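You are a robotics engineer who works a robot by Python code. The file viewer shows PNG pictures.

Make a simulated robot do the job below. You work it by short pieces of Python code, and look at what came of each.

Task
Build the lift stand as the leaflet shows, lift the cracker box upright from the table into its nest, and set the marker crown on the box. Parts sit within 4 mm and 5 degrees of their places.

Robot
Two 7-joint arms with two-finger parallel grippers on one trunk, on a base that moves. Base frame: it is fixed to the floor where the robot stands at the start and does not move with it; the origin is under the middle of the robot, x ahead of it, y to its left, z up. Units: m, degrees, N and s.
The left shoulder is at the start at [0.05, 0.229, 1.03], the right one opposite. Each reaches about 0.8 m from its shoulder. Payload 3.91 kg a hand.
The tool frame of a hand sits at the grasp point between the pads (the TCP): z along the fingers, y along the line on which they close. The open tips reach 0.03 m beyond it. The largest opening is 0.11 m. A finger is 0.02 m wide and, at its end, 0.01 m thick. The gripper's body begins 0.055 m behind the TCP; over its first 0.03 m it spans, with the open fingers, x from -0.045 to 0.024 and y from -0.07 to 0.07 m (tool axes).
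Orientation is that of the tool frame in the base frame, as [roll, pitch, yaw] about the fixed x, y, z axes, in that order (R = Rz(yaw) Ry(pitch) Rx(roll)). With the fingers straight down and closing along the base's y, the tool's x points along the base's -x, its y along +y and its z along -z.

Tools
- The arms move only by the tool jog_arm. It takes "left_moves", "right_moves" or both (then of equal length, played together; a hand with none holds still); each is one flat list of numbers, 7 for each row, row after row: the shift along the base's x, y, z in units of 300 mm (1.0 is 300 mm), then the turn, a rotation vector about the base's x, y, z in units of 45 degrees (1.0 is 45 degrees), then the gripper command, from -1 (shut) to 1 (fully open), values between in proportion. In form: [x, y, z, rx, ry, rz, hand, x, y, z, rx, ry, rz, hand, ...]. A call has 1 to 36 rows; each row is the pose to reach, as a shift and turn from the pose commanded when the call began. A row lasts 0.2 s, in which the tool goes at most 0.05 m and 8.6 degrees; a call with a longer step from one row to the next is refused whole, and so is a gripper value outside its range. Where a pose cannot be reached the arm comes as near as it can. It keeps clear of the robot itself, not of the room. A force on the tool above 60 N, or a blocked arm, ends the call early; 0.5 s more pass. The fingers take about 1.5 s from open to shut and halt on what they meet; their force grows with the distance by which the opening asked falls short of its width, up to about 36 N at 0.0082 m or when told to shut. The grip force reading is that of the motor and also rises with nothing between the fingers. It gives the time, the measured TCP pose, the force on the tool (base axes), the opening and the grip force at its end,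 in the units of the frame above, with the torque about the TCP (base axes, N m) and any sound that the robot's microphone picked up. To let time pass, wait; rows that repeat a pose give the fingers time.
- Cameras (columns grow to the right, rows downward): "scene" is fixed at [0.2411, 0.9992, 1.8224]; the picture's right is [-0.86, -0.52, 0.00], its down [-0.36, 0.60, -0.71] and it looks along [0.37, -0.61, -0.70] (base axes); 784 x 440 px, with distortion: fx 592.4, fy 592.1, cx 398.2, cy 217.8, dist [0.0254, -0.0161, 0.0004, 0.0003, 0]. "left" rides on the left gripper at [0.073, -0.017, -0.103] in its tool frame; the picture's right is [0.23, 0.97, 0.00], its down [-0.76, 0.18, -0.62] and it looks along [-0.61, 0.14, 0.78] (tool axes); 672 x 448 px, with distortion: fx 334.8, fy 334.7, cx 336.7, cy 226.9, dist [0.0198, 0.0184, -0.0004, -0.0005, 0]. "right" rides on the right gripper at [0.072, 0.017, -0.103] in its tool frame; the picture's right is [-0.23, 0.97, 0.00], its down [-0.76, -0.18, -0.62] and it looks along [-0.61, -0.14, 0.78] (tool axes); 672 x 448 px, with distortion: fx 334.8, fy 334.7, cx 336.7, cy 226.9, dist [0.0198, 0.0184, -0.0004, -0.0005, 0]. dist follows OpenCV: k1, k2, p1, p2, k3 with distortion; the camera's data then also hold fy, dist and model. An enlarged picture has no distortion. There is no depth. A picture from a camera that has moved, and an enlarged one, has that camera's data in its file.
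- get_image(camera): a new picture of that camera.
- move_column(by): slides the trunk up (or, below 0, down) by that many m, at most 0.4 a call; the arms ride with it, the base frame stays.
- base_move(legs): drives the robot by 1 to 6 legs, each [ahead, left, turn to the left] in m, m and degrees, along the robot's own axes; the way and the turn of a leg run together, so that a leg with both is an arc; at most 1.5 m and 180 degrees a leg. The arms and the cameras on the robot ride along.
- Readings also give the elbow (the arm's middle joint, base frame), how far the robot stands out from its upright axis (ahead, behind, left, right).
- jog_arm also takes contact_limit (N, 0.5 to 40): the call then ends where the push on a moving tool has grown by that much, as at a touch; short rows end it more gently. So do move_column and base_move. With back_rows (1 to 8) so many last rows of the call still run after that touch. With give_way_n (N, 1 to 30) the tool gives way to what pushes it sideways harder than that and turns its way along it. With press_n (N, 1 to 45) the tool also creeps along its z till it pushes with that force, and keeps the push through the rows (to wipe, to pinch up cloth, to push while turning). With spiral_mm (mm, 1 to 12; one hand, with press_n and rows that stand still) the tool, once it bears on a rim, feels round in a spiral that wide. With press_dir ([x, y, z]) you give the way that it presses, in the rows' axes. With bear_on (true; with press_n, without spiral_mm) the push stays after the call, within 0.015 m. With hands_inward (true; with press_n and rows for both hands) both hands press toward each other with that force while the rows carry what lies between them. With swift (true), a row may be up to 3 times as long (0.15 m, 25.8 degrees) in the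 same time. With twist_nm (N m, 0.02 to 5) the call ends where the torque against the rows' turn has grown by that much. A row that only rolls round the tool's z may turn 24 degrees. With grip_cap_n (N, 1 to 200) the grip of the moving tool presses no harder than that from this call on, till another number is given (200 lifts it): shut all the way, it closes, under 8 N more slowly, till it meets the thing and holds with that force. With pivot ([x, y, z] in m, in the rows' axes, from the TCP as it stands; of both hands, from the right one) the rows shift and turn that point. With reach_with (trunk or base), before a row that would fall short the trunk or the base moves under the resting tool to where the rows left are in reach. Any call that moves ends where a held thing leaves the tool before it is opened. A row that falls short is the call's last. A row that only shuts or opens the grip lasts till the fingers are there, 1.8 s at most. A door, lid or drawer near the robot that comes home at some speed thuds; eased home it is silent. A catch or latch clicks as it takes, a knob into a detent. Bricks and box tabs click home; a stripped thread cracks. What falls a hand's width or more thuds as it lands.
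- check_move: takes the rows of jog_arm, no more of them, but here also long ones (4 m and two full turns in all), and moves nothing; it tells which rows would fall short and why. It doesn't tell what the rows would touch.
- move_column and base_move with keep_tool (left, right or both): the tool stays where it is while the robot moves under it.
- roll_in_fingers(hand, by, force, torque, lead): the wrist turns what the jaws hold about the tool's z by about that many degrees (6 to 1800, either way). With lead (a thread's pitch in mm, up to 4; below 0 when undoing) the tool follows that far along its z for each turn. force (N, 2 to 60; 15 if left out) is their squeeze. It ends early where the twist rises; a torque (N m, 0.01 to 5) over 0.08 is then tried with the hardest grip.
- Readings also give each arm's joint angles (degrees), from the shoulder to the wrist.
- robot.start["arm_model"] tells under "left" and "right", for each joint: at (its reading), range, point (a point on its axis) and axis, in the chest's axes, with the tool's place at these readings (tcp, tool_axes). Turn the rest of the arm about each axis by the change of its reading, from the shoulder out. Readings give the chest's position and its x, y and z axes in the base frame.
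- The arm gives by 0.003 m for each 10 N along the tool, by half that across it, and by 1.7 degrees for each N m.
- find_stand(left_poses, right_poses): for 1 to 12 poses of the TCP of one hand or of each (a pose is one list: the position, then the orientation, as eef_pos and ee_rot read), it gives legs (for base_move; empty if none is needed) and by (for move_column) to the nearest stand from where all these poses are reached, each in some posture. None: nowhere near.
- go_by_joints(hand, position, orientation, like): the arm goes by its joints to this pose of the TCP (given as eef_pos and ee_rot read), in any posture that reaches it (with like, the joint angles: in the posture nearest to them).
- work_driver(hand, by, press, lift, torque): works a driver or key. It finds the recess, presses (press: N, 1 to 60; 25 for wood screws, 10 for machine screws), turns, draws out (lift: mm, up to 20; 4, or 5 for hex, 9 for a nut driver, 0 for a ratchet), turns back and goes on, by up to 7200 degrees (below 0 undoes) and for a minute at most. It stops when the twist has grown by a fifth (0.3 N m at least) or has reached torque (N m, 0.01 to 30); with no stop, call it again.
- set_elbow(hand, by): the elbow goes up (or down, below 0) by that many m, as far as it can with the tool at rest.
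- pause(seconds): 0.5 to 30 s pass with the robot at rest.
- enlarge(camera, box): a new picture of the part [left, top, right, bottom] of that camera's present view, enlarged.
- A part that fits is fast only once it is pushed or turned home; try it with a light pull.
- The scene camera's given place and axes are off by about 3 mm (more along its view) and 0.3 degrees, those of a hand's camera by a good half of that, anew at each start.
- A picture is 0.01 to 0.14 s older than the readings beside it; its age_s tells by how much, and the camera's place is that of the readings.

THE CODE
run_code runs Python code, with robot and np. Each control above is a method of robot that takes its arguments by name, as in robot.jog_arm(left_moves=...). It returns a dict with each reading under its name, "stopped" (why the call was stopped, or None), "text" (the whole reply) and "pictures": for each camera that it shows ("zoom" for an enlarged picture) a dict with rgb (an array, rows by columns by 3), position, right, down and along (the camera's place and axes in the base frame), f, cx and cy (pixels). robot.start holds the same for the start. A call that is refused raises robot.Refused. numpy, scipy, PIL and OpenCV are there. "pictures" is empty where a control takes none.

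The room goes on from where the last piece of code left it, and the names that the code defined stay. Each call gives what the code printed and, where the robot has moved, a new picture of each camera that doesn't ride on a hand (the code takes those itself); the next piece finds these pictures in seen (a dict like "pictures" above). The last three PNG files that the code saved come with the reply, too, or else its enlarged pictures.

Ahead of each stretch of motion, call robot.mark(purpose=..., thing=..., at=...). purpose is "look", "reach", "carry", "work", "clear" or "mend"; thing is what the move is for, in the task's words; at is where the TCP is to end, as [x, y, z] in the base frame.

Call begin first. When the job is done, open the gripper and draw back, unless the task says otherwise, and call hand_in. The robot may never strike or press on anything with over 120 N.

Request:
begin()

```text
The code runs in /workdir/runs/start0.
t: 0.0
left_eef_pos: [0.3141, 0.474, 0.9719]
left_ee_rot: [180.0, 0.0, -180.0]
left_wrist_force: [0.7, 0.1, -0.7]
left_moment: [-0.01, 0.04, 0.03]
left_gripper_width: 0.11
left_gripper_force: 0.2
left_joint angles: [31.5, 107.0, -18.2, 109.8, 108.6, -98.2, 13.9]
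left_elbow: [0.0224, 0.5262, 1.1143]
right_eef_pos: [0.3926, -0.1387, 0.9699]
right_ee_rot: [179.8, 0.0, 180.0]
right_wrist_force: [0.0, 0.2, -0.8]
right_moment: [0.03, 0.0, 0.0]
right_gripper_width: 0.1104
right_gripper_force: 0.0
right_joint angles: [88.3, 36.5, -62.9, 111.4, -81.2, 114.6, -103.5]
right_elbow: [0.3116, -0.3974, 1.031]
trunk travel left (down, up): [-0.25, 0.253]
robot x, y, heading: [0.0044, -0.002, -0.1]
stands out: [0.437, 0.295, 0.59, 0.468]
chest position: [-0.0006, 0.0004, 1.0303]
chest axes: [[1.0, 0.0, 0.0], [0.0, 1.0, 0.0], [0.0, 0.0, 1.0]]
at 0 s; pictures: scene
```

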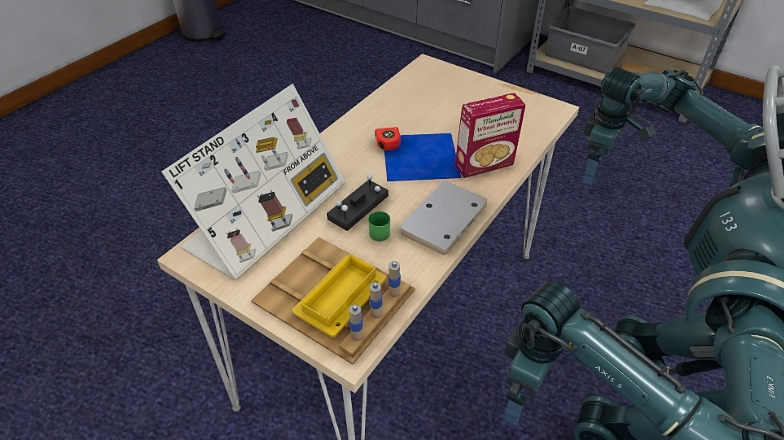

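```python
from PIL import Image
import cv2, json
print({k:v for k,v in robot.start.items() if k not in ('pictures','text')})
def save(p,name):
    Image.fromarray(p['rgb']).save(name)
r=robot.enlarge(camera='scene',box=[150,75,360,285]); save(r['pictures']['zoom'],'a.png'); print(r['text']); print({k:v for k,v in r['pictures']['zoom'].items() if k!='rgb'}, r['pictures']['zoom']['rgb'].shape)
r=robot.enlarge(camera='scene',box=[240,225,430,370]); save(r['pictures']['zoom'],'b.png')
r=robot.enlarge(camera='scene',box=[310,80,540,260]); save(r['pictures']['zoom'],'c.png')
```

```text
{'stopped': None, 't': 0.0, 'left_eef_pos': [0.3141, 0.474, 0.9719], 'left_ee_rot': [180.0, 0.0, -180.0], 'left_wrist_force': [0.7, 0.1, -0.7], 'left_moment': [-0.01, 0.04, 0.03], 'left_gripper_width': 0.11, 'left_gripper_force': 0.2, 'left_joint angles': [31.5, 107.0, -18.2, 109.8, 108.6, -98.2, 13.9], 'left_elbow': [0.0224, 0.5262, 1.1143], 'right_eef_pos': [0.3926, -0.1387, 0.9699], 'right_ee_rot': [179.8, 0.0, 180.0], 'right_wrist_force': [0.0, 0.2, -0.8], 'right_moment': [0.03, 0.0, 0.0], 'right_gripper_width': 0.1104, 'right_gripper_force': 0.0, 'right_joint angles': [88.3, 36.5, -62.9, 111.4, -81.2, 114.6, -103.5], 'right_elbow': [0.3116, -0.3974, 1.031], 'trunk travel left (down, up)': [-0.25, 0.253], 'robot x, y, heading': [0.0044, -0.002, -0.1], 'stands out': [0.437, 0.295, 0.59, 0.468], 'chest position': [-0.0006, 0.0004, 1.0303], 'chest axes': [[1.0, 0.0, 0.0], [0.0, 1.0, 0.0], [0.0, 0.0, 1.0]], 'arm_model': {'left': {'at': [31.49, 107.02, -18.16, 109.77, 108.64, -98.24, 13.89], 'range': [[-66.0, 170.0], [-23.0, 147.0], [-147.0, 147.0], [2.0, 144.0], [-164.0, 164.0], [-115.0, 115.0], [-172.0, 172.0]], 'point': [[0.05, 0.1646, 0.0], [0.05, 0.229, 0.0], [0.0358, 0.3179, 0.0232], [0.0219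, 0.5273, 0.0822], [0.1178, 0.5231, 0.1023], [0.3138, 0.4746, 0.1316], [0.3138, 0.4746, 0.0766]], 'axis': [[0.0, -1.0, 0.0], [0.8528, 0.0, 0.5223], [0.1529, -0.9562, -0.2496], [0.2088, 0.2781, -0.9376], [-0.9607, 0.2376, -0.1435], [-0.2401, -0.9708, -0.0004], [-0.0003, -0.0004, 1.0]], 'slides': [False, False, False, False, False, False, False], 'tcp': [0.3139, 0.4746, -0.0584], 'tool_axes': [[-1.0, 0.0, -0.0003], [0.0, 1.0, 0.0004], [0.0003, 0.0004, -1.0]]}, 'right': {'at': [88.31, 36.47, -62.89, 111.4, -81.18, 114.56, -103.47], 'range': [[-66.0, 170.0], [-23.0, 147.0], [-147.0, 147.0], [2.0, 144.0], [-164.0, 164.0], [-115.0, 115.0], [-172.0, 172.0]], 'point': [[0.05, -0.1646, 0.0], [0.05, -0.229, 0.0], [0.1248, -0.2843, -0.0022], [0.31, -0.3989, 0.0014], [0.3493, -0.32, 0.0444], [0.3924, -0.1398, 0.1297], [0.3924, -0.1396, 0.0747]], 'axis': [[0.0, -1.0, 0.0], [-0.0295, 0.0, -0.9996], [0.8038, -0.5944, -0.0237], [-0.2445, -0.3665, 0.8977], [0.2116, 0.8834, 0.4182], [-0.9726, 0.2325, 0.0008], [-0.0001, 0.003, -1.0]], 'slides': [False, False, False, False, False, False, False], 'tcp': [0.3924, -0.1392, -0.0603], 'tool_axes': [[-1.0, -0.0005, 0.0001], [-0.0005, 1.0, 0.003], [-0.0001, 0.003, -1.0]]}}}
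2.11 times; it has an f, cx and cy of its own
{'position': array([0.2411, 0.9992, 1.8224]), 'right': array([-0.8567, -0.5158,  0.    ]), 'down': array([-0.3618,  0.6009, -0.7128]), 'along': array([ 0.3677, -0.6106, -0.7014]), 'f': 1251.7, 'cx': 693.5, 'cy': 301.4, 'age_s': 0.105} (443, 784, 3)
at 0 s; pictures: a.png, b.png, c.png
```

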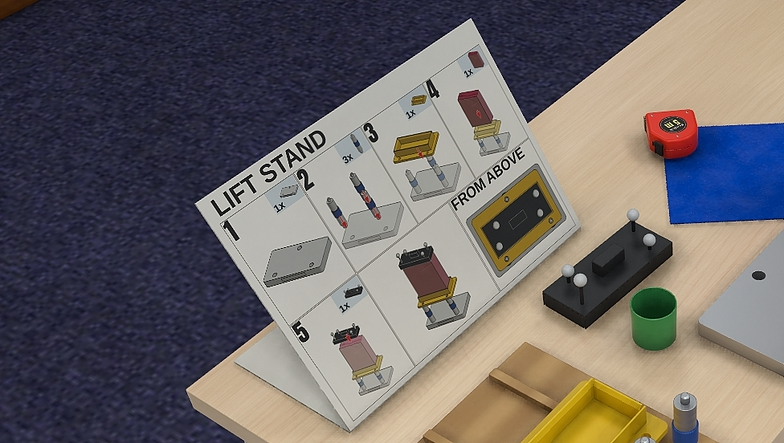

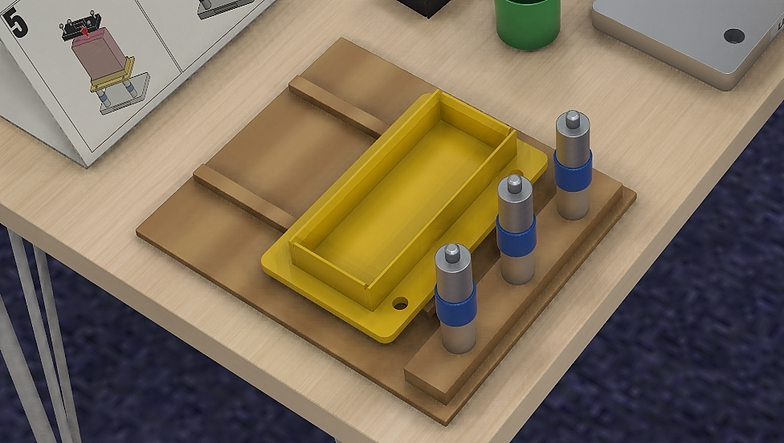

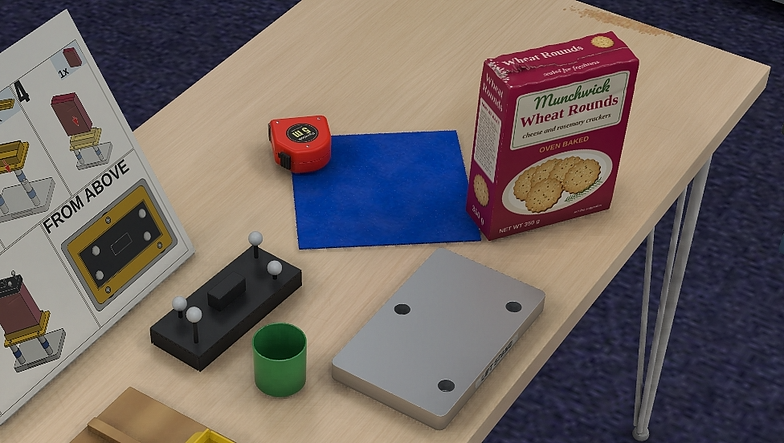

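```python
def zoom(cam,box,name=None):
    r=robot.enlarge(camera=cam,box=box); p=r['pictures']['zoom']
    if name: save(p,name)
    return p
p1=zoom('scene',[160,140,290,215],'a.png')
p2=zoom('scene',[225,85,355,160],'b.png')
p3=zoom('scene',[240,145,350,225],'c.png')
```

```text
at 0 s; pictures: a.png, b.png, c.png
```

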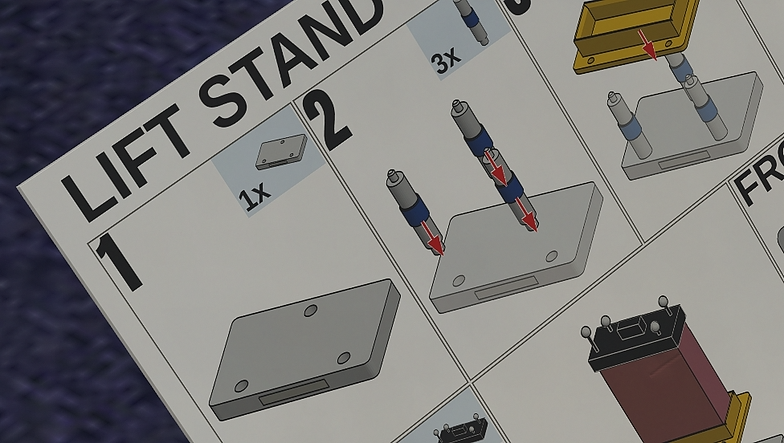

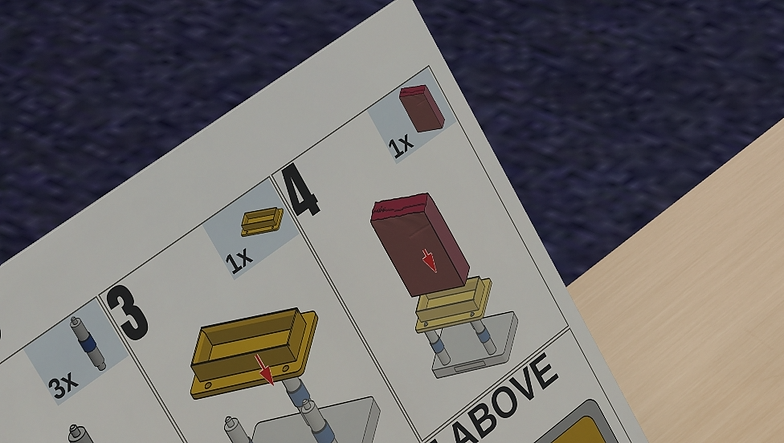

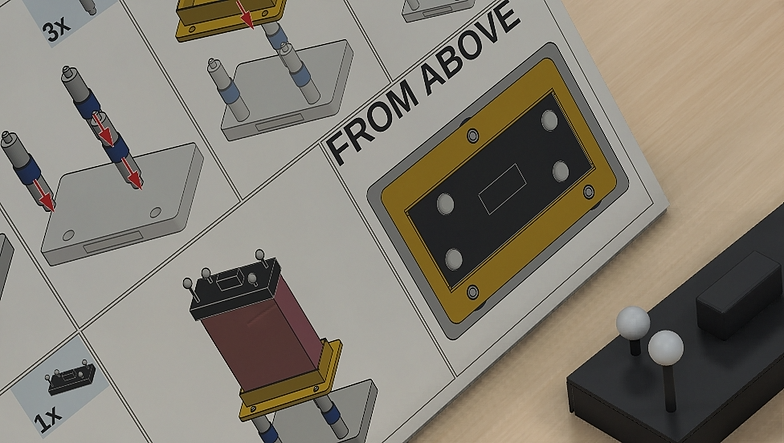

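```python
L0=robot.get_image(camera='left')['pictures']['left']; save(L0,'a.png')
R0=robot.get_image(camera='right')['pictures']['right']; save(R0,'b.png')
for p in (L0,R0): print({k:v for k,v in p.items() if k!='rgb'})
S0=robot.get_image(camera='scene')['pictures']['scene']
print({k:v for k,v in S0.items() if k!='rgb'})
def ray(p,u,v):
    if 'dist' in p and p['dist'] is not None:
        K=np.array([[p['f'],0,p['cx']],[0,p.get('fy',p['f']),p['cy']],[0,0,1.]])
        x,y=cv2.undistortPoints(np.array([[[u,v]]],float),K,np.array(p['dist'],float))[0,0]
    else:
        x=(u-p['cx'])/p['f']; y=(v-p['cy'])/p['f']
    d=x*np.array(p['right'])+y*np.array(p['down'])+np.array(p['along'])
    return np.array(p['position']),d/np.linalg.norm(d)
def onz(p,u,v,z):
    o,d=ray(p,u,v); return o+d*(z-o[2])/d[2]
def proj(p,P):
    P=np.atleast_2d(P)-np.array(p['position'])
    c=np.stack([P@np.array(p['right']),P@np.array(p['down']),P@np.array(p['along'])],-1)
    x=c[:,0]/c[:,2]; y=c[:,1]/c[:,2]
    if 'dist' in p and p['dist'] is not None:
        k1,k2,p1,p2,k3=p['dist']; r2=x*x+y*y; s=1+k1*r2+k2*r2*r2+k3*r2**3
        x,y=x*s+2*p1*x*y+p2*(r2+2*x*x), y*s+p1*(r2+2*y*y)+2*p2*x*y
    return np.stack([p['cx']+p['f']*x,p['cy']+p.get('fy',p['f'])*y],-1)
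def tri(*obs):
    A=np.zeros((3,3));b=np.zeros(3);rs=[]
    for p,u,v in obs:
        o,d=ray(p,u,v);M=np.eye(3)-np.outer(d,d);A+=M;b+=M@o;rs.append((o,M))
    X=np.linalg.solve(A,b)
    return X,[round(float(np.linalg.norm(M@(X-o))),4) for o,M in rs]
pl=zoom('scene',[150,75,360,285])
src=np.float32([[196,203],[472,18],[581,229],[348,432]]);dst=np.float32([[0,0],[1400,0],[1400,1000],[0,1000]])
Hm=cv2.getPerspectiveTransform(src,dst)
# build from 6x tiles
out=np.zeros((1000,1400,3),np.uint8)
for bx in (155,240):
  for by in (75,135,195,215):
    t=zoom('scene',[bx,by,bx+130,by+73])
    s=t['f']/pl['f']
    A=np.array([[1/s,0,pl['cx']-t['cx']/s],[0,1/s,pl['cy']-t['cy']/s],[0,0,1]])
    w=cv2.warpPerspective(t['rgb'],Hm@A,(1400,1000),flags=cv2.INTER_CUBIC)
    m=cv2.warpPerspective(np.full(t['rgb'].shape[:2],255,np.uint8),Hm@A,(1400,1000))
    m=cv2.erode(m,np.ones((7,7),np.uint8))>250
    out[m]=w[m]
Image.fromarray(np.clip(out*1.5,0,255).astype(np.uint8)).save('c.png')
```

```text
{'position': array([0.2415, 0.4583, 1.0757]), 'right': array([-2.271e-01,  9.739e-01,  3.000e-04]), 'down': array([0.7617, 0.1775, 0.6231]), 'along': array([ 0.6067,  0.1418, -0.7821]), 'f': 334.8, 'cx': 336.7, 'cy': 226.9, 'fy': 334.7, 'dist': array([ 0.0198,  0.0184, -0.0004, -0.0005,  0.    ]), 'model': 'radial', 'age_s': 0.102}
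{'position': array([ 0.3189, -0.1222,  1.0732]), 'right': array([0.2259, 0.9742, 0.0036]), 'down': array([ 0.7616, -0.1789,  0.623 ]), 'along': array([ 0.6075, -0.138 , -0.7823]), 'f': 334.8, 'cx': 336.7, 'cy': 226.9, 'fy': 334.7, 'dist': array([ 0.0198,  0.0184, -0.0004, -0.0005,  0.    ]), 'model': 'radial', 'age_s': 0.108}
{'position': array([0.2411, 0.9992, 1.8224]), 'right': array([-0.8567, -0.5158,  0.    ]), 'down': array([-0.3618,  0.6009, -0.7128]), 'along': array([ 0.3677, -0.6106, -0.7014]), 'f': 592.4, 'cx': 398.2, 'cy': 217.8, 'fy': 592.1, 'dist': array([ 0.0254, -0.0161,  0.0004,  0.0003,  0.    ]), 'model': 'radial', 'age_s': 0.105}
at 0 s; pictures: a.png, b.png, c.png
```

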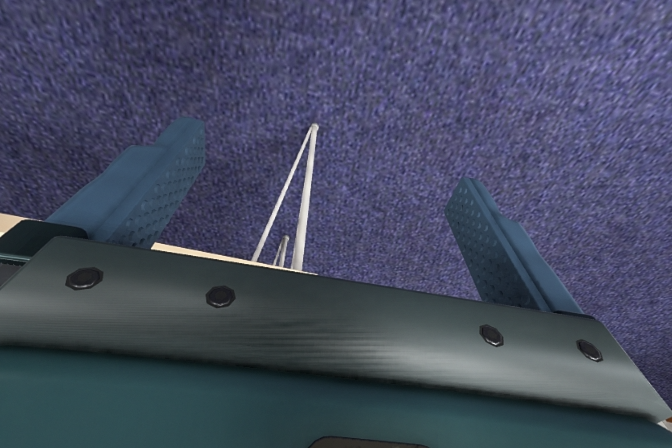

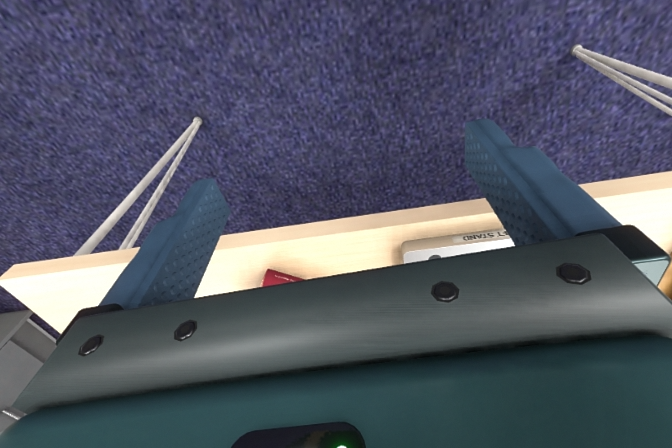

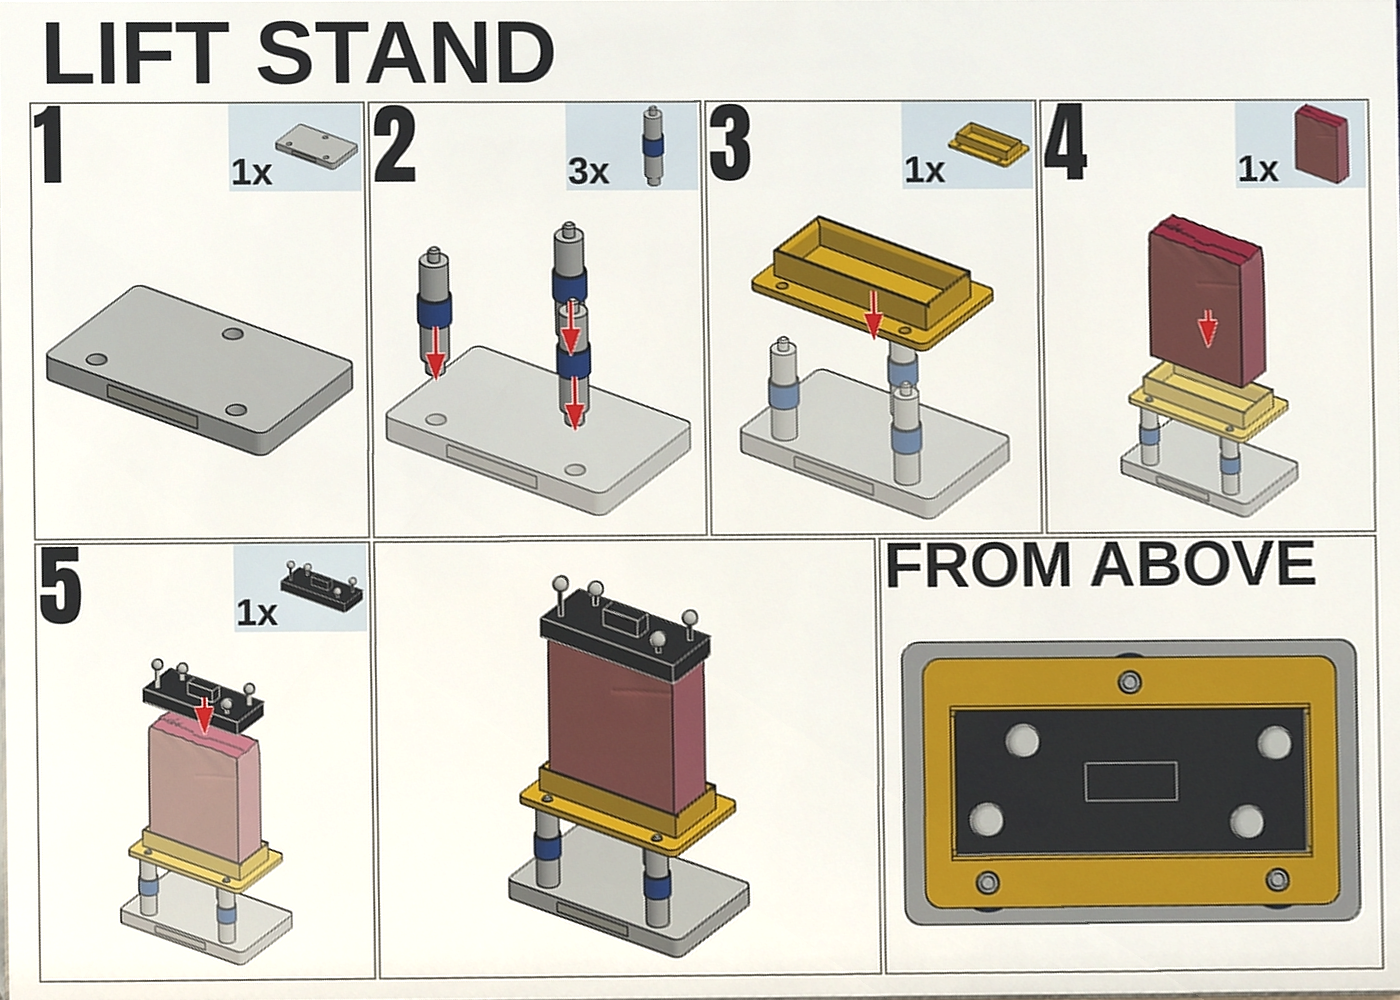

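```python
pa=zoom('right',[0,220,150,320],'a.png')
pb=zoom('right',[380,190,530,290],'b.png')
pc=zoom('scene',[390,170,520,260],'c.png')
for p in (pa,pb,pc): print(p['rgb'].shape,p['f'],p['cx'],p['cy'])
print(tri((R0,13,264),(S0,579,108)))
print(tri((R0,197,120),(S0,526,258)))
```

```text
(448, 672, 3) 1514.6 1488.5 30.7
(448, 672, 3) 1501.3 -191.1 165.2
(443, 784, 3) 2915.3 112.8 235.4
(array([ 0.58013847, -0.71145536,  0.69534883]), [0.0153, 0.0153])
(array([ 6.21830058e-01, -6.53599748e-01,  4.07388883e-04]), [0.0048, 0.0048])
at 0 s; pictures: a.png, b.png, c.png
```

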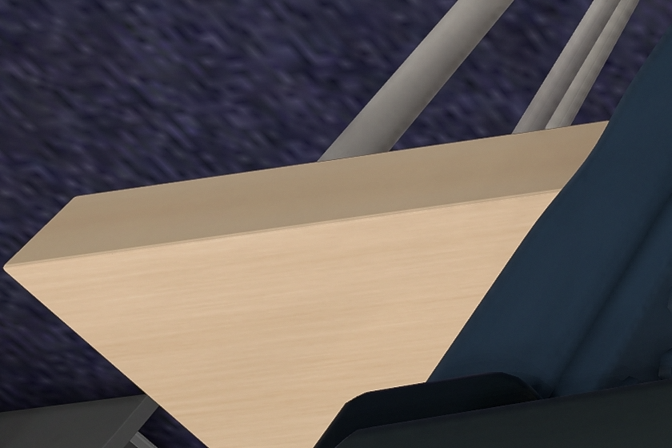

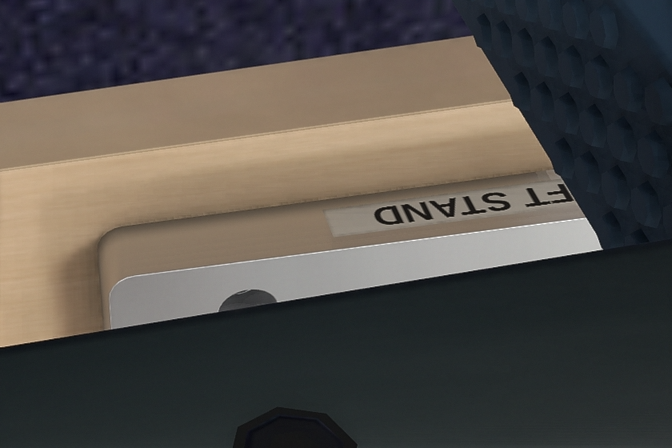

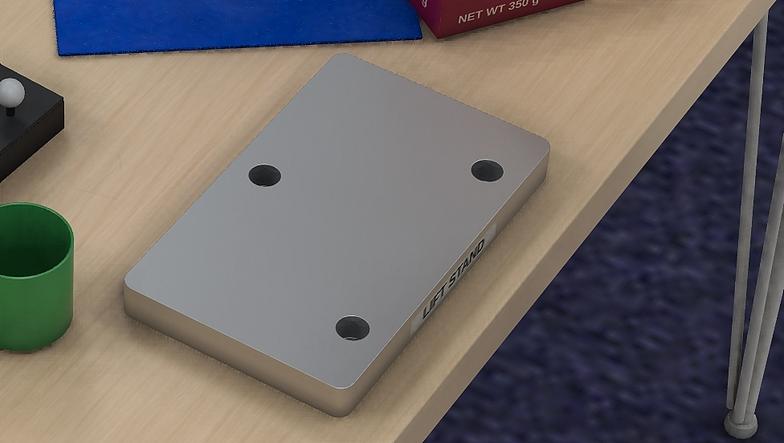

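```python
pd=zoom('scene',[520,80,620,140],'a.png')
print(tri((pb,247,307),(pc,487,171)))
print(tri((pb,378,217),(pc,484,245)))
pe=zoom('scene',[285,245,415,345],'b.png')
pf=zoom('scene',[315,165,405,245],'c.png')
```

```text
(array([ 0.64929553, -0.06698493,  0.75865616]), [0.0044, 0.0044])
(array([ 0.63067519, -0.02654943,  0.74866746]), [0.0034, 0.0034])
at 0 s; pictures: a.png, b.png, c.png
```

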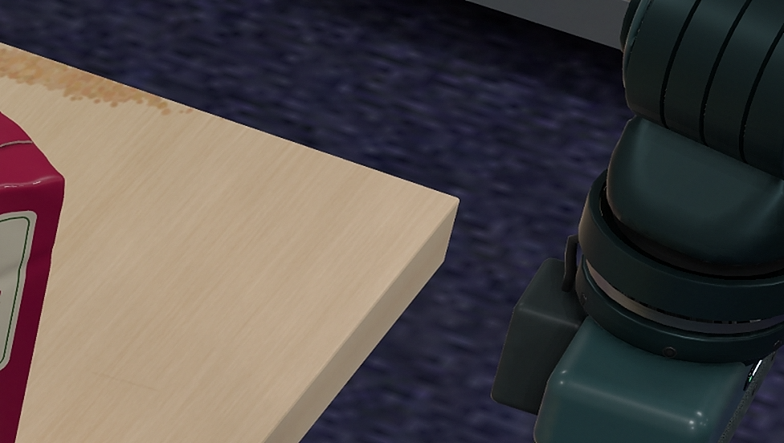

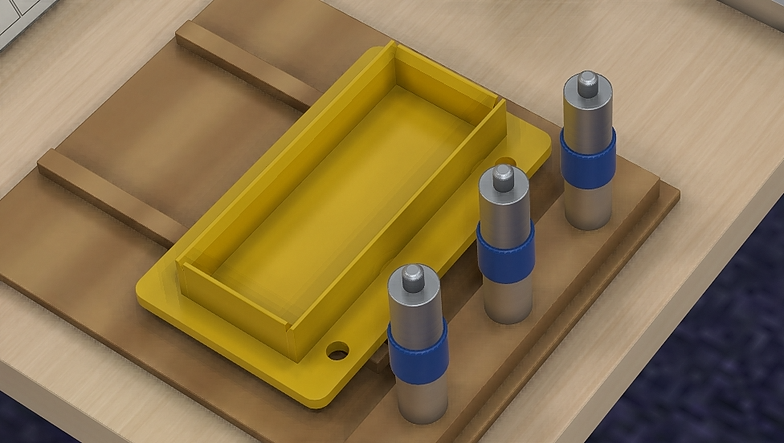

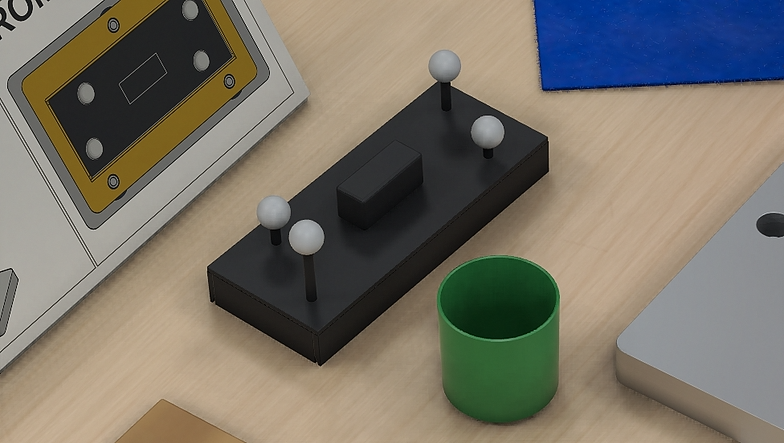

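```python
np.set_printoptions(precision=4,suppress=True)
print(tri((pa,4,268),(pd,459,199)))
ZT=0.74
print('table',[onz(S0,*q,ZT) for q in [(579,108),(422,54),(159,261),(353,384)]])
print('holes',[onz(pc,*q,ZT+0.02) for q in [(487,171),(352,328),(264,175)]])
print('plate',[onz(pc,*q,ZT+0.02) for q in [(555,143),(345,50),(118,286),(343,394)]])
print('crown bot',[onz(pf,*q,ZT) for q in [(211,303),(320,366),(549,170)]])
for h in (0.02,0.024,0.028): print('crown top',[onz(pf,*q,ZT+h) for q in [(207,268),(318,333),(549,138),(437,83)]])
print('cup',onz(pf,500,380,ZT))
for h in (0.02,0.025,0.03): print('post feet',[onz(pe,*q,ZT+h) for q in [(422,404),(508,305),(588,212)]])
for h in (0.11,0.12,0.13): print('post tops',[onz(pe,*q,ZT+h) for q in [(414,272),(503,172),(588,78)]])
for h in (0.02,0.025,0.03): print('nest',[onz(pe,*q,ZT+h) for q in [(130,294),(320,405),(556,138),(338,350)]])
pg=zoom('scene',[440,85,550,185],'a.png')
```

```text
(array([ 0.579 , -0.7011,  0.7209]), [0.0027, 0.0027])
table [array([ 0.5717, -0.6706,  0.74  ]), array([ 1.1707, -0.7112,  0.74  ]), array([1.2272, 0.4827, 0.74  ]), array([0.6395, 0.515 , 0.74  ])]
holes [array([ 0.6528, -0.0701,  0.76  ]), array([0.6606, 0.0692, 0.76  ]), array([ 0.7529, -0.0062,  0.76  ])]
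plate [array([ 0.6312, -0.1087,  0.76  ]), array([ 0.7633, -0.118 ,  0.76  ]), array([0.7768, 0.1045, 0.76  ]), array([0.6435, 0.1112, 0.76  ])]
crown bot [array([0.9625, 0.1578, 0.74  ]), array([0.8953, 0.1654, 0.74  ]), array([ 0.8754, -0.0025,  0.74  ])]
crown top [array([0.9644, 0.1555, 0.76  ]), array([0.8959, 0.164 , 0.76  ]), array([ 0.8758, -0.0035,  0.76  ]), array([ 0.9445, -0.0096,  0.76  ])]
crown top [array([0.9617, 0.1587, 0.764 ]), array([0.8935, 0.1671, 0.764 ]), array([0.8734, 0.0003, 0.764 ]), array([ 0.9418, -0.0058,  0.764 ])]
crown top [array([0.9589, 0.1619, 0.768 ]), array([0.891 , 0.1703, 0.768 ]), array([0.871, 0.004, 0.768]), array([ 0.9392, -0.002 ,  0.768 ])]
cup [0.8197 0.1303 0.74  ]
post feet [array([0.6885, 0.4266, 0.76  ]), array([0.6845, 0.3565, 0.76  ]), array([0.6808, 0.2865, 0.76  ])]
post feet [array([0.6864, 0.4293, 0.765 ]), array([0.6824, 0.3595, 0.765 ]), array([0.6788, 0.2898, 0.765 ])]
post feet [array([0.6843, 0.432 , 0.77  ]), array([0.6804, 0.3626, 0.77  ]), array([0.6767, 0.2932, 0.77  ])]
post tops [array([0.6938, 0.4175, 0.85  ]), array([0.6905, 0.3472, 0.85  ]), array([0.6867, 0.2761, 0.85  ])]
post tops [array([0.6891, 0.4235, 0.86  ]), array([0.6859, 0.3539, 0.86  ]), array([0.6821, 0.2835, 0.86  ])]
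post tops [array([0.6845, 0.4295, 0.87  ]), array([0.6813, 0.3606, 0.87  ]), array([0.6775, 0.291 , 0.87  ])]
nest [array([0.8488, 0.4476, 0.76  ]), array([0.73  , 0.4523, 0.76  ]), array([0.7206, 0.2533, 0.76  ]), array([0.741 , 0.4218, 0.76  ])]
nest [array([0.846 , 0.4502, 0.765 ]), array([0.7277, 0.4549, 0.765 ]), array([0.7184, 0.2568, 0.765 ]), array([0.7387, 0.4246, 0.765 ])]
nest [array([0.8431, 0.4528, 0.77  ]), array([0.7254, 0.4574, 0.77  ]), array([0.7161, 0.2603, 0.77  ]), array([0.7363, 0.4273, 0.77  ])]
at 0 s; pictures: a.png
```

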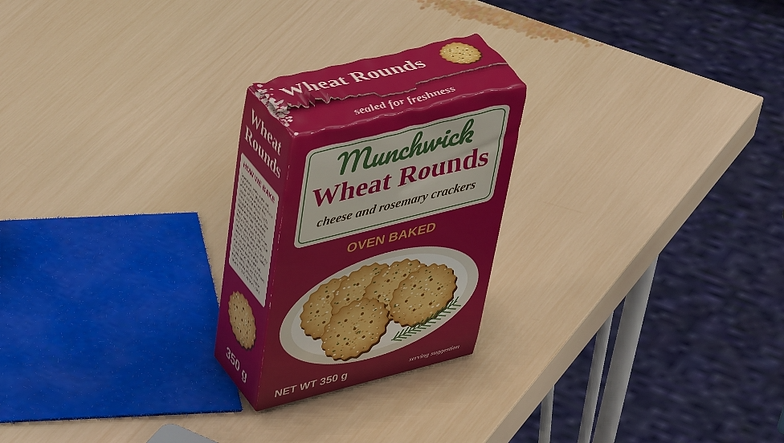

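```python
for z in (0.73,0.74):
    B=[onz(pg,*q,z) for q in [(215,358),(255,411),(473,353)]]
    print('box bot',B,np.linalg.norm(B[0]-B[1]),np.linalg.norm(B[2]-B[1]))
    for h in (0.2,0.21,0.22): print(h,[onz(pg,*q,z+h) for q in [(248,85),(294,135),(526,87),(478,34)]])
zoom('scene',[500,170,784,440],'a.png')
lp=[[0.685,0.43,0.85,180,0,180],[0.68,0.29,0.85,180,0,180],[0.655,-0.07,0.85,180,0,180],[0.755,-0.005,0.85,180,0,180],[0.78,0.36,0.80,180,0,90],[0.70,0.0,0.9,180,0,90],[0.92,0.08,0.79,180,0,90],[0.70,0,1.15,180,0,90]]
rp=[[0.72,-0.28,0.93,180,0,-130],[0.70,0,1.12,180,0,-90]]
print(robot.find_stand(left_poses=lp,right_poses=rp))
print(robot.find_stand(left_poses=lp[:6],right_poses=rp))
```

```text
box bot [array([ 0.7837, -0.2195,  0.73  ]), array([ 0.7378, -0.1856,  0.73  ]), array([ 0.642 , -0.3108,  0.73  ])] 0.05712370033238752 0.15770107439216546
0.2 [array([ 0.7849, -0.2357,  0.93  ]), array([ 0.7384, -0.2031,  0.93  ]), array([ 0.6409, -0.3199,  0.93  ]), array([ 0.6885, -0.3587,  0.93  ])]
0.21 [array([ 0.7788, -0.2219,  0.94  ]), array([ 0.7328, -0.1896,  0.94  ]), array([ 0.6364, -0.3052,  0.94  ]), array([ 0.6834, -0.3435,  0.94  ])]
0.22 [array([ 0.7727, -0.2081,  0.95  ]), array([ 0.7272, -0.1761,  0.95  ]), array([ 0.6319, -0.2904,  0.95  ]), array([ 0.6784, -0.3283,  0.95  ])]
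box bot [array([ 0.7788, -0.2084,  0.74  ]), array([ 0.7332, -0.1747,  0.74  ]), array([ 0.6383, -0.2988,  0.74  ])] 0.05660078106900053 0.15625745415789047
0.2 [array([ 0.7788, -0.2219,  0.94  ]), array([ 0.7328, -0.1896,  0.94  ]), array([ 0.6364, -0.3052,  0.94  ]), array([ 0.6834, -0.3435,  0.94  ])]
0.21 [array([ 0.7727, -0.2081,  0.95  ]), array([ 0.7272, -0.1761,  0.95  ]), array([ 0.6319, -0.2904,  0.95  ]), array([ 0.6784, -0.3283,  0.95  ])]
0.22 [array([ 0.7666, -0.1942,  0.96  ]), array([ 0.7216, -0.1627,  0.96  ]), array([ 0.6274, -0.2756,  0.96  ]), array([ 0.6734, -0.3131,  0.96  ])]
{'stopped': None, 'text': 'legs: [[0.375, 0.0, 0.0]]\nby: 0.0', 'legs': [[0.375, 0.0, 0.0]], 'by': 0.0, 'pictures': {}}
{'stopped': None, 'text': 'legs: [[0.375, 0.0, 0.0]]\nby: 0.0', 'legs': [[0.375, 0.0, 0.0]], 'by': 0.0, 'pictures': {}}
at 0 s; pictures: scene, a.png
```

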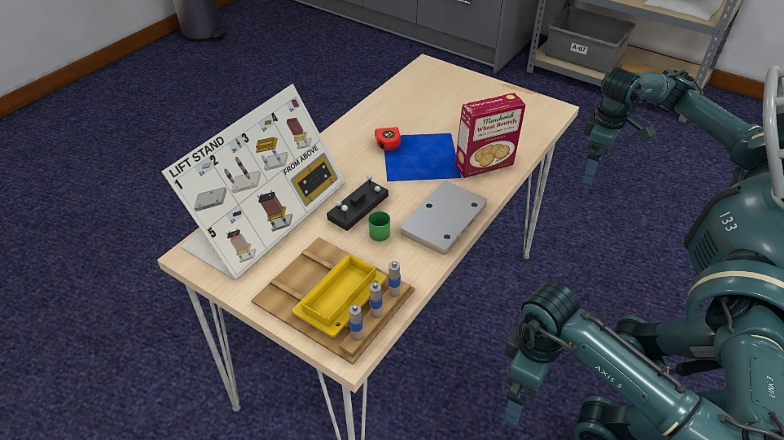

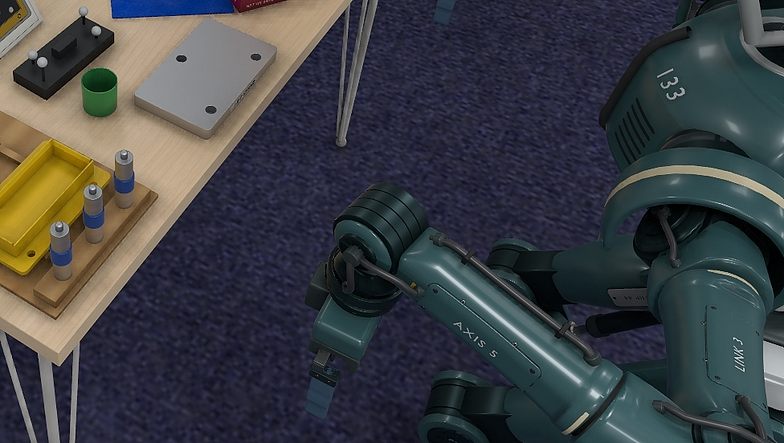

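```python
def show(r):
    print(r['text'])
robot.mark(purpose='reach',thing='posts',at=[0.664,0.474,1.12])
r=robot.move_column(by=0.15); show(r)
r=robot.base_move(legs=[[0.35,0,0]]); show(r)
L1=robot.get_image(camera='left')['pictures']['left']; save(L1,'a.png')
R1=robot.get_image(camera='right')['pictures']['right']; save(R1,'b.png')
```

```text
t: 2.3
left_eef_pos: [0.3136, 0.4745, 1.1216]
left_ee_rot: [180.0, 0.0, -180.0]
left_wrist_force: [-1.2, -0.3, -0.5]
left_moment: [0.02, 0.02, 0.01]
left_gripper_width: 0.11
left_gripper_force: 0.0
left_joint angles: [31.3, 107.1, -17.9, 109.8, 108.8, -98.3, 13.9]
left_elbow: [0.0224, 0.5292, 1.2614]
right_eef_pos: [0.3929, -0.1394, 1.1178]
right_ee_rot: [179.8, 0.0, 180.0]
right_wrist_force: [0.6, 0.2, 0.7]
right_moment: [0.02, -0.01, 0.0]
right_gripper_width: 0.1104
right_gripper_force: 0.0
right_joint angles: [88.5, 36.5, -63.0, 111.3, -81.0, 114.5, -103.5]
right_elbow: [0.3113, -0.3978, 1.1788]
trunk travel left (down, up): [-0.4, 0.103]
robot x, y, heading: [0.0044, -0.002, -0.1]
stands out: [0.438, 0.295, 0.59, 0.468]
chest position: [0.0, -0.0004, 1.1784]
chest axes: [[1.0, 0.0, -0.0001], [0.0, 1.0, -0.0001], [0.0001, 0.0001, 1.0]]
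t: 4.9
left_eef_pos: [0.6624, 0.4748, 1.1224]
left_ee_rot: [180.0, 0.0, -179.9]
left_wrist_force: [-0.2, -0.1, -1.0]
left_moment: [-0.01, 0.01, 0.01]
left_gripper_width: 0.11
left_gripper_force: 0.0
left_joint angles: [31.3, 107.1, -17.8, 109.7, 108.8, -98.4, 13.9]
left_elbow: [0.3692, 0.5287, 1.2631]
right_eef_pos: [0.7427, -0.1378, 1.1195]
right_ee_rot: [179.8, 0.0, -179.9]
right_wrist_force: [-0.1, -0.1, -0.5]
right_moment: [-0.02, 0.02, 0.02]
right_gripper_width: 0.1104
right_gripper_force: 0.1
right_joint angles: [88.6, 36.5, -63.0, 111.3, -81.0, 114.5, -103.5]
right_elbow: [0.6596, -0.3975, 1.1803]
trunk travel left (down, up): [-0.399, 0.104]
robot x, y, heading: [0.3469, 0.0015, -0.1]
stands out: [0.438, 0.295, 0.59, 0.468]
chest position: [0.3496, -0.0011, 1.1787]
chest axes: [[1.0, 0.0014, -0.0002], [-0.0014, 1.0, 0.0], [0.0002, 0.0, 1.0]]
at 5 s; pictures: scene, a.png, b.png
```

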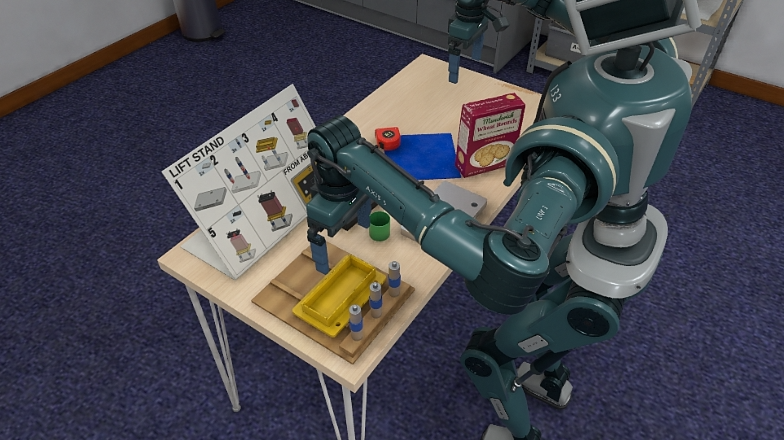

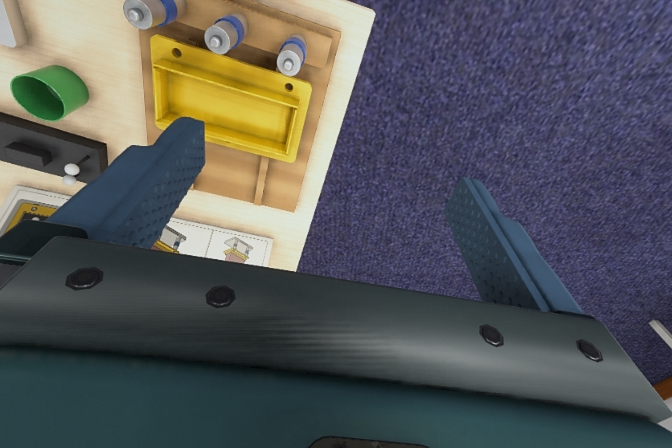

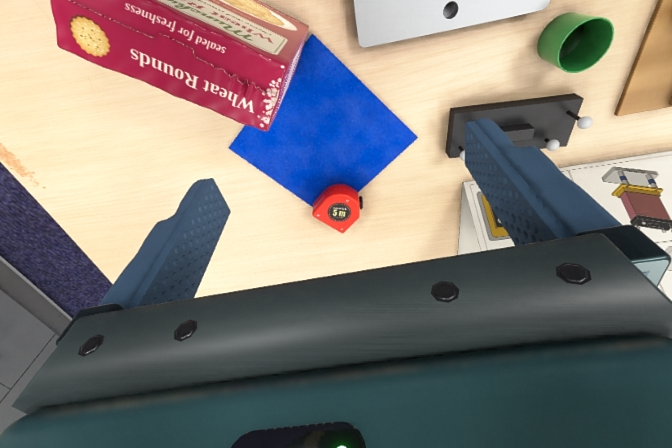

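```python
l1a=zoom('left',[115,0,325,140],'a.png')
l1b=zoom('left',[0,55,195,185],'b.png')
r1a=zoom('right',[430,0,672,162],'c.png')
```

```text
at 5 s; pictures: a.png, b.png, c.png
```

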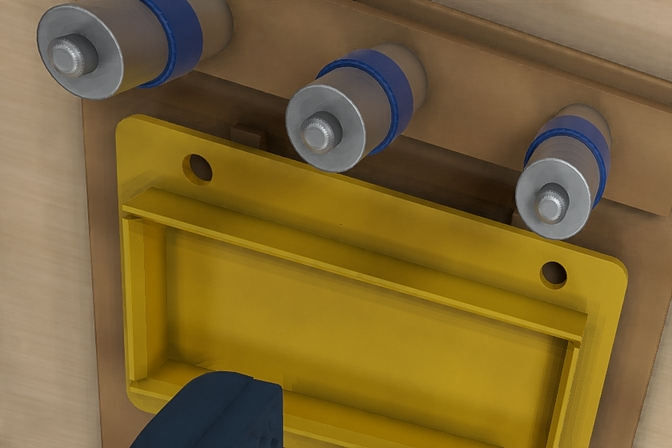

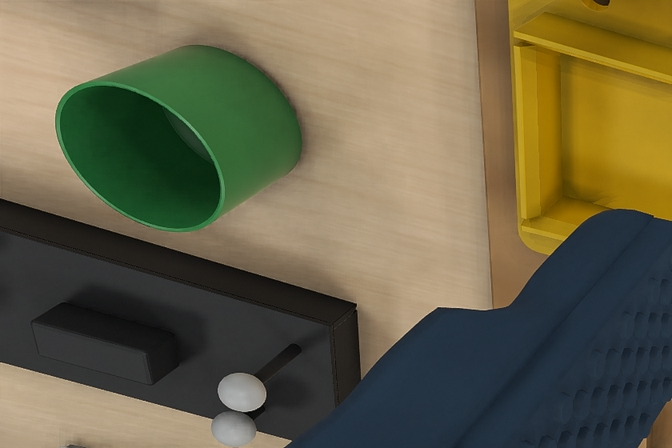

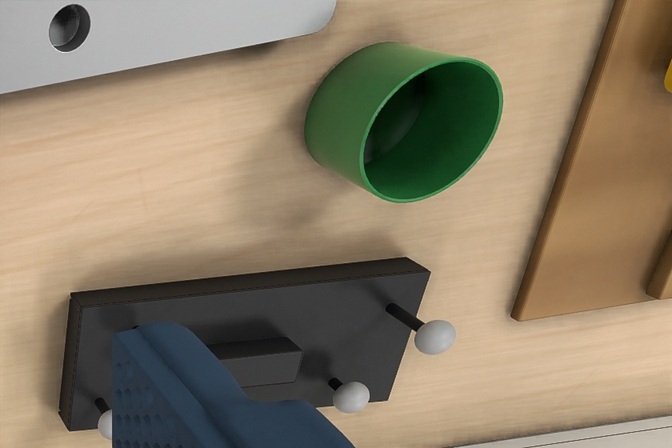

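```python
print('tall ball LR',tri((l1b,242,392),(r1a,435,337)),'LS',tri((l1b,242,392),(pf,306,237)),'RS',tri((r1a,435,337),(pf,306,237)))
print('short ball LR',tri((l1b,234,428),(r1a,351,397)),'LS',tri((l1b,234,428),(pf,273,212)),'RS',tri((r1a,351,397),(pf,273,212)))
print('crown corner LR',tri((l1b,333,325),(r1a,430,271)),'LS',tri((l1b,333,325),(pf,318,333)))
print('crown corner bot LR',tri((l1b,357,305),(r1a,407,257)),'LS',tri((l1b,357,305),(pf,320,366)))
print('far hole RS',tri((r1a,69,28),(pc,264,175)))
for a,b in zip([(550,207),(316,135),(64,58)],[(414,271),(503,171),(588,77)]):
    print('post top',tri((l1a,*a),(pe,*b)))
print('nest hole',tri((l1a,553,274),(pe,338,350)))
for z in (0.755,0.76,0.765): print(z,onz(l1a,553,274,z),onz(l1a,198,168,z),np.linalg.norm(onz(l1a,553,274,z)-onz(l1a,198,168,z)))
for z in (0.85,0.86,0.87): print(z,[onz(l1a,*a,z) for a in [(550,207),(316,135),(64,58)]])
```

```text
tall ball LR (array([0.9037, 0.1502, 0.8006]), [0.0005, 0.0005]) LS (array([0.9245, 0.1296, 0.7751]), [0.0024, 0.0024]) RS (array([0.9063, 0.1505, 0.8021]), [0.0025, 0.0025])
short ball LR (array([0.9387, 0.128 , 0.7807]), [0.0006, 0.0006]) LS (array([0.9643, 0.1031, 0.7503]), [0.0025, 0.0025]) RS (array([0.9416, 0.1283, 0.7823]), [0.0028, 0.0028])
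crown corner LR (array([0.8896, 0.1669, 0.7597]), [0.0008, 0.0008]) LS (array([0.8929, 0.165 , 0.7589]), [0.0032, 0.0032])
crown corner bot LR (array([0.8893, 0.1667, 0.7396]), [0.0005, 0.0005]) LS (array([0.8947, 0.1632, 0.7354]), [0.0029, 0.0029])
far hole RS (array([ 0.749 , -0.0034,  0.7631]), [0.0022, 0.0022])
post top (array([0.682 , 0.4298, 0.872 ]), [0.0019, 0.0019])
post top (array([0.6779, 0.3618, 0.8738]), [0.0021, 0.0021])
post top (array([0.6725, 0.2961, 0.8791]), [0.0016, 0.0016])
nest hole (array([0.7336, 0.4266, 0.7696]), [0.0028, 0.0028])
0.755 [0.7352 0.4247 0.755 ] [0.7275 0.2832 0.755 ] 0.14175108119353666
0.76 [0.7337 0.4251 0.76  ] [0.726  0.2851 0.76  ] 0.14024180647895468
0.765 [0.7322 0.4254 0.765 ] [0.7245 0.2869 0.765 ] 0.13873253176437278
0.85 [array([0.6857, 0.4274, 0.85  ]), array([0.6818, 0.3543, 0.85  ]), array([0.6781, 0.2813, 0.85  ])]
0.86 [array([0.6832, 0.4282, 0.86  ]), array([0.6794, 0.357 , 0.86  ]), array([0.6758, 0.286 , 0.86  ])]
0.87 [array([0.6807, 0.429 , 0.87  ]), array([0.677 , 0.3597, 0.87  ]), array([0.6734, 0.2907, 0.87  ])]
at 5 s; pictures: none, as the robot has not moved
```

```python
from scipy.spatial.transform import Rotation as Rot, Slerp
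from scipy.optimize import least_squares
ST={}
def upd(r):
    for k,v in r.items():
        if k not in('pictures','text'): ST[k]=v
    return r
upd(r)
def pose(h): return np.array(ST[h+'_eef_pos'],float),Rot.from_euler('xyz',ST[h+'_ee_rot'],degrees=True)
def down(yaw): return Rot.from_euler('xyz',[180,0,yaw],degrees=True)
def gcmd(w): return float(np.clip(-1+2*w/0.11,-1,1))
GR={'left':1.0,'right':1.0}
CMD={h:(pose(h)[0],down(180)) for h in('left','right')}
CMD['right']=pose('right')
def curve(pts,rad):
    pts=[np.array(p,float) for p in pts]; out=[pts[0]]
    for i in range(1,len(pts)-1):
        a,b,c=pts[i-1:i+2]; r_=rad[i-1] if np.ndim(rad) else rad
        la,lc=np.linalg.norm(b-a),np.linalg.norm(c-b)
        ra=min(r_,la*(1 if i==1 else .5)); rc=min(r_,lc*(1 if i==len(pts)-2 else .5))
        p0=b+(a-b)/la*ra; p2=b+(c-b)/lc*rc
        for t in np.linspace(0,1,20): out.append((1-t)**2*p0+2*t*(1-t)*b+t*t*p2)
    out.append(pts[-1]); out=np.array(out)
    s=np.r_[0,np.cumsum(np.linalg.norm(np.diff(out,axis=0),axis=1)+1e-12)]
    return out,s
def ease(n,a=0.3):
    t=(np.arange(n)+.5)/n; v=np.minimum(1,np.minimum(t,1-t)/a); u=np.cumsum(v); return u/u[-1]
def plan(h,pts,R=None,g=None,n=None,v=0.04,rad=0.04,rs=(0,1),gs=(0,0.6),start=None):
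    p0,R0=start or CMD[h]; R=R0 if R is None else R; g0=GR[h]; g=g0 if g is None else g
    c,s=curve([p0]+list(pts),rad); rv=(R*R0.inv()).as_rotvec(); ang=np.degrees(np.linalg.norm(rv))
    if n is None: n=int(max(2,np.ceil(s[-1]/v/0.7),np.ceil(ang/8.0/0.7/(rs[1]-rs[0]))))
    u=ease(n); out=[]
    for k,x in enumerate(u):
        p=np.array([np.interp(x*s[-1],s,c[:,i]) for i in range(3)])
        fr=np.clip((x-rs[0])/(rs[1]-rs[0]),0,1); fg=np.clip(((k+1)/n-gs[0])/(gs[1]-gs[0]),0,1)
        out.append((p,Rot.from_rotvec(rv*fr)*R0,g0+(g-g0)*fg))
    return out
def rows(h,tr):
    p0,R0=CMD[h]; o=[]
    for p,R,g in tr: o+=list((p-p0)/0.3)+list(np.degrees((R*R0.inv()).as_rotvec())/45)+[g]
    return [float(x) for x in o]
def brief(r,hs=('left','right')):
    print('t',r.get('t'),'stopped',r['stopped'])
    for h in hs: print(h,r[h+'_eef_pos'],r[h+'_ee_rot'],'F',r[h+'_wrist_force'],'M',r[h+'_moment'],'w',r[h+'_gripper_width'],r[h+'_gripper_force'],'q',r[h+'_joint angles'],'elb',r[h+'_elbow'])
    for l in r['text'].split('\n'):
        if not l.startswith(('t:','left_','right_','trunk travel','robot x','stands out','chest')): print('  >',l)
def go(left=None,right=None,check=False,**kw):
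    a={}; T={h:t for h,t in(('left',left),('right',right)) if t}
    n=max(len(t) for t in T.values())
    for h in T: T[h]=T[h]+[T[h][-1]]*(n-len(T[h])); a[h+'_moves']=rows(h,T[h])
    if check: print(n,'rows:',robot.check_move(**a)['text']); return
    r=upd(robot.jog_arm(**a,**kw))
    for h in T:
        GR[h]=T[h][-1][2]
        CMD[h]=(T[h][-1][0],T[h][-1][1]) if not r['stopped'] and not kw.get('press_n') else (pose(h)[0],T[h][-1][1])
    brief(r,tuple(T)); return r
# post shape from the scene picture
def zat(p,u,v,xy):
    o,d=ray(p,u,v); t=((np.array(xy)-o[:2])@d[:2])/(d[:2]@d[:2]); return (o+t*d)[2]
ph=zoom('scene',[335,295,385,345],'a.png')
r1b=zoom('right',[40,0,330,193],'b.png')
print('box top R1',[onz(R1,*q,0.95) for q in [(55,45),(267,132),(288,70)]])
tl=plan('left',[[0.674,0.289,0.93]],g=gcmd(0.055),n=23)
tr_=plan('right',[[0.705,-0.253,1.09]],R=down(52.6),n=23)
go(tl,tr_,check=True)
```

```text
box top R1 [array([ 0.6763, -0.3279,  0.95  ]), array([ 0.7686, -0.2048,  0.95  ]), array([ 0.7262, -0.1721,  0.95  ])]
23 rows: every row is in reach
at 5 s; pictures: scene, a.png, b.png
```

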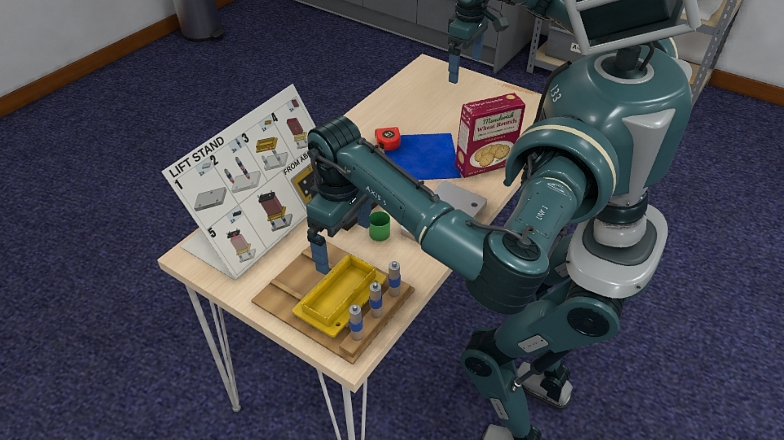

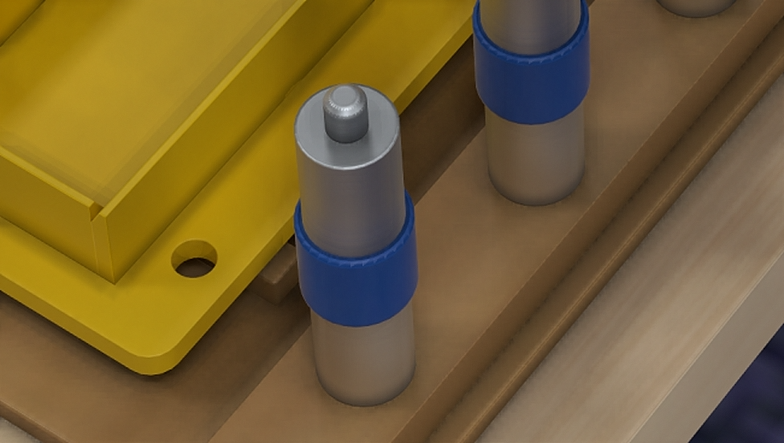

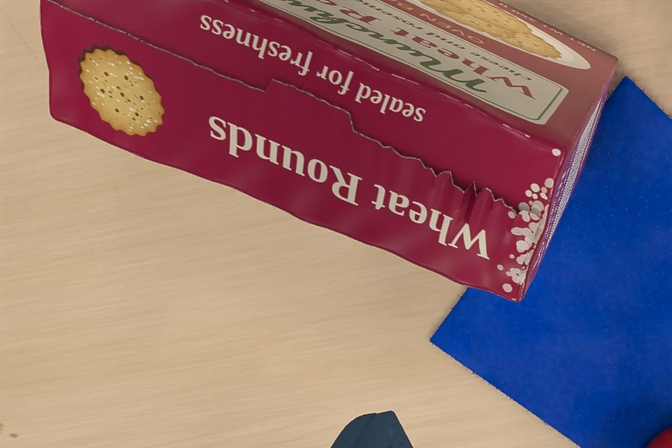

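```python
xy=onz(ph,344,95,0.8675)[:2]
for nm,q in dict(pintop=(344,95),shoulder=(347,127),sleevetop=(355,216),sleevebot=(359,284),foot=(365,366)).items(): print(nm,zat(ph,*q,xy))
dist=np.linalg.norm(onz(ph,347,127,0.857)-ph['position']); print('dia',105/ph['f']*dist,'sleeve',120/ph['f']*(dist+0.03),'pin',44/ph['f']*dist,'nest hole',46/ph['f']*(dist+0.1))
robot.mark(purpose='reach',thing='first post',at=[0.674,0.289,0.85])
tl=plan('left',[[0.674,0.289,0.93]],g=gcmd(0.055),n=23)
tr_=plan('right',[[0.701,-0.25,1.09]],R=down(52.9),n=23)
r=go(tl,tr_)
L2=robot.get_image(camera='left')['pictures']['left']; save(L2,'a.png')
R2=robot.get_image(camera='right')['pictures']['right']; save(R2,'b.png')
```

```text
pintop 0.8675
shoulder 0.8555946028152903
sleevetop 0.8215938374454939
sleevebot 0.79476798716441
foot 0.7612464244690167
dia 0.024066647965095025 sleeve 0.028188423302731337 pin 0.010085071528230296 nest hole 0.011417078522504016
t 9.8 stopped None
left [0.6741, 0.2892, 0.9298] [179.8, 0.1, -179.7] F [0.7, -0.7, -0.5] M [-0.02, 0.02, -0.04] w 0.0554 0.0 q [25.8, 64.9, -30.3, 131.6, 71.3, -103.2, 51.6] elb [0.4774, 0.5074, 1.0579]
right [0.7004, -0.2506, 1.0894] [-179.9, 0.0, 53.0] F [0.2, 0.5, 0.8] M [0.0, 0.0, 0.04] w 0.1104 0.1 q [104.9, 64.8, -85.4, 124.7, -74.2, 101.1, 8.8] elb [0.5445, -0.5011, 1.217]
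  > left joints allow a turn about the tool's z of: [220.0, -120.0]
  > right joints allow a turn about the tool's z of: [160.0, -180.0]
at 10 s; pictures: scene, a.png, b.png
```

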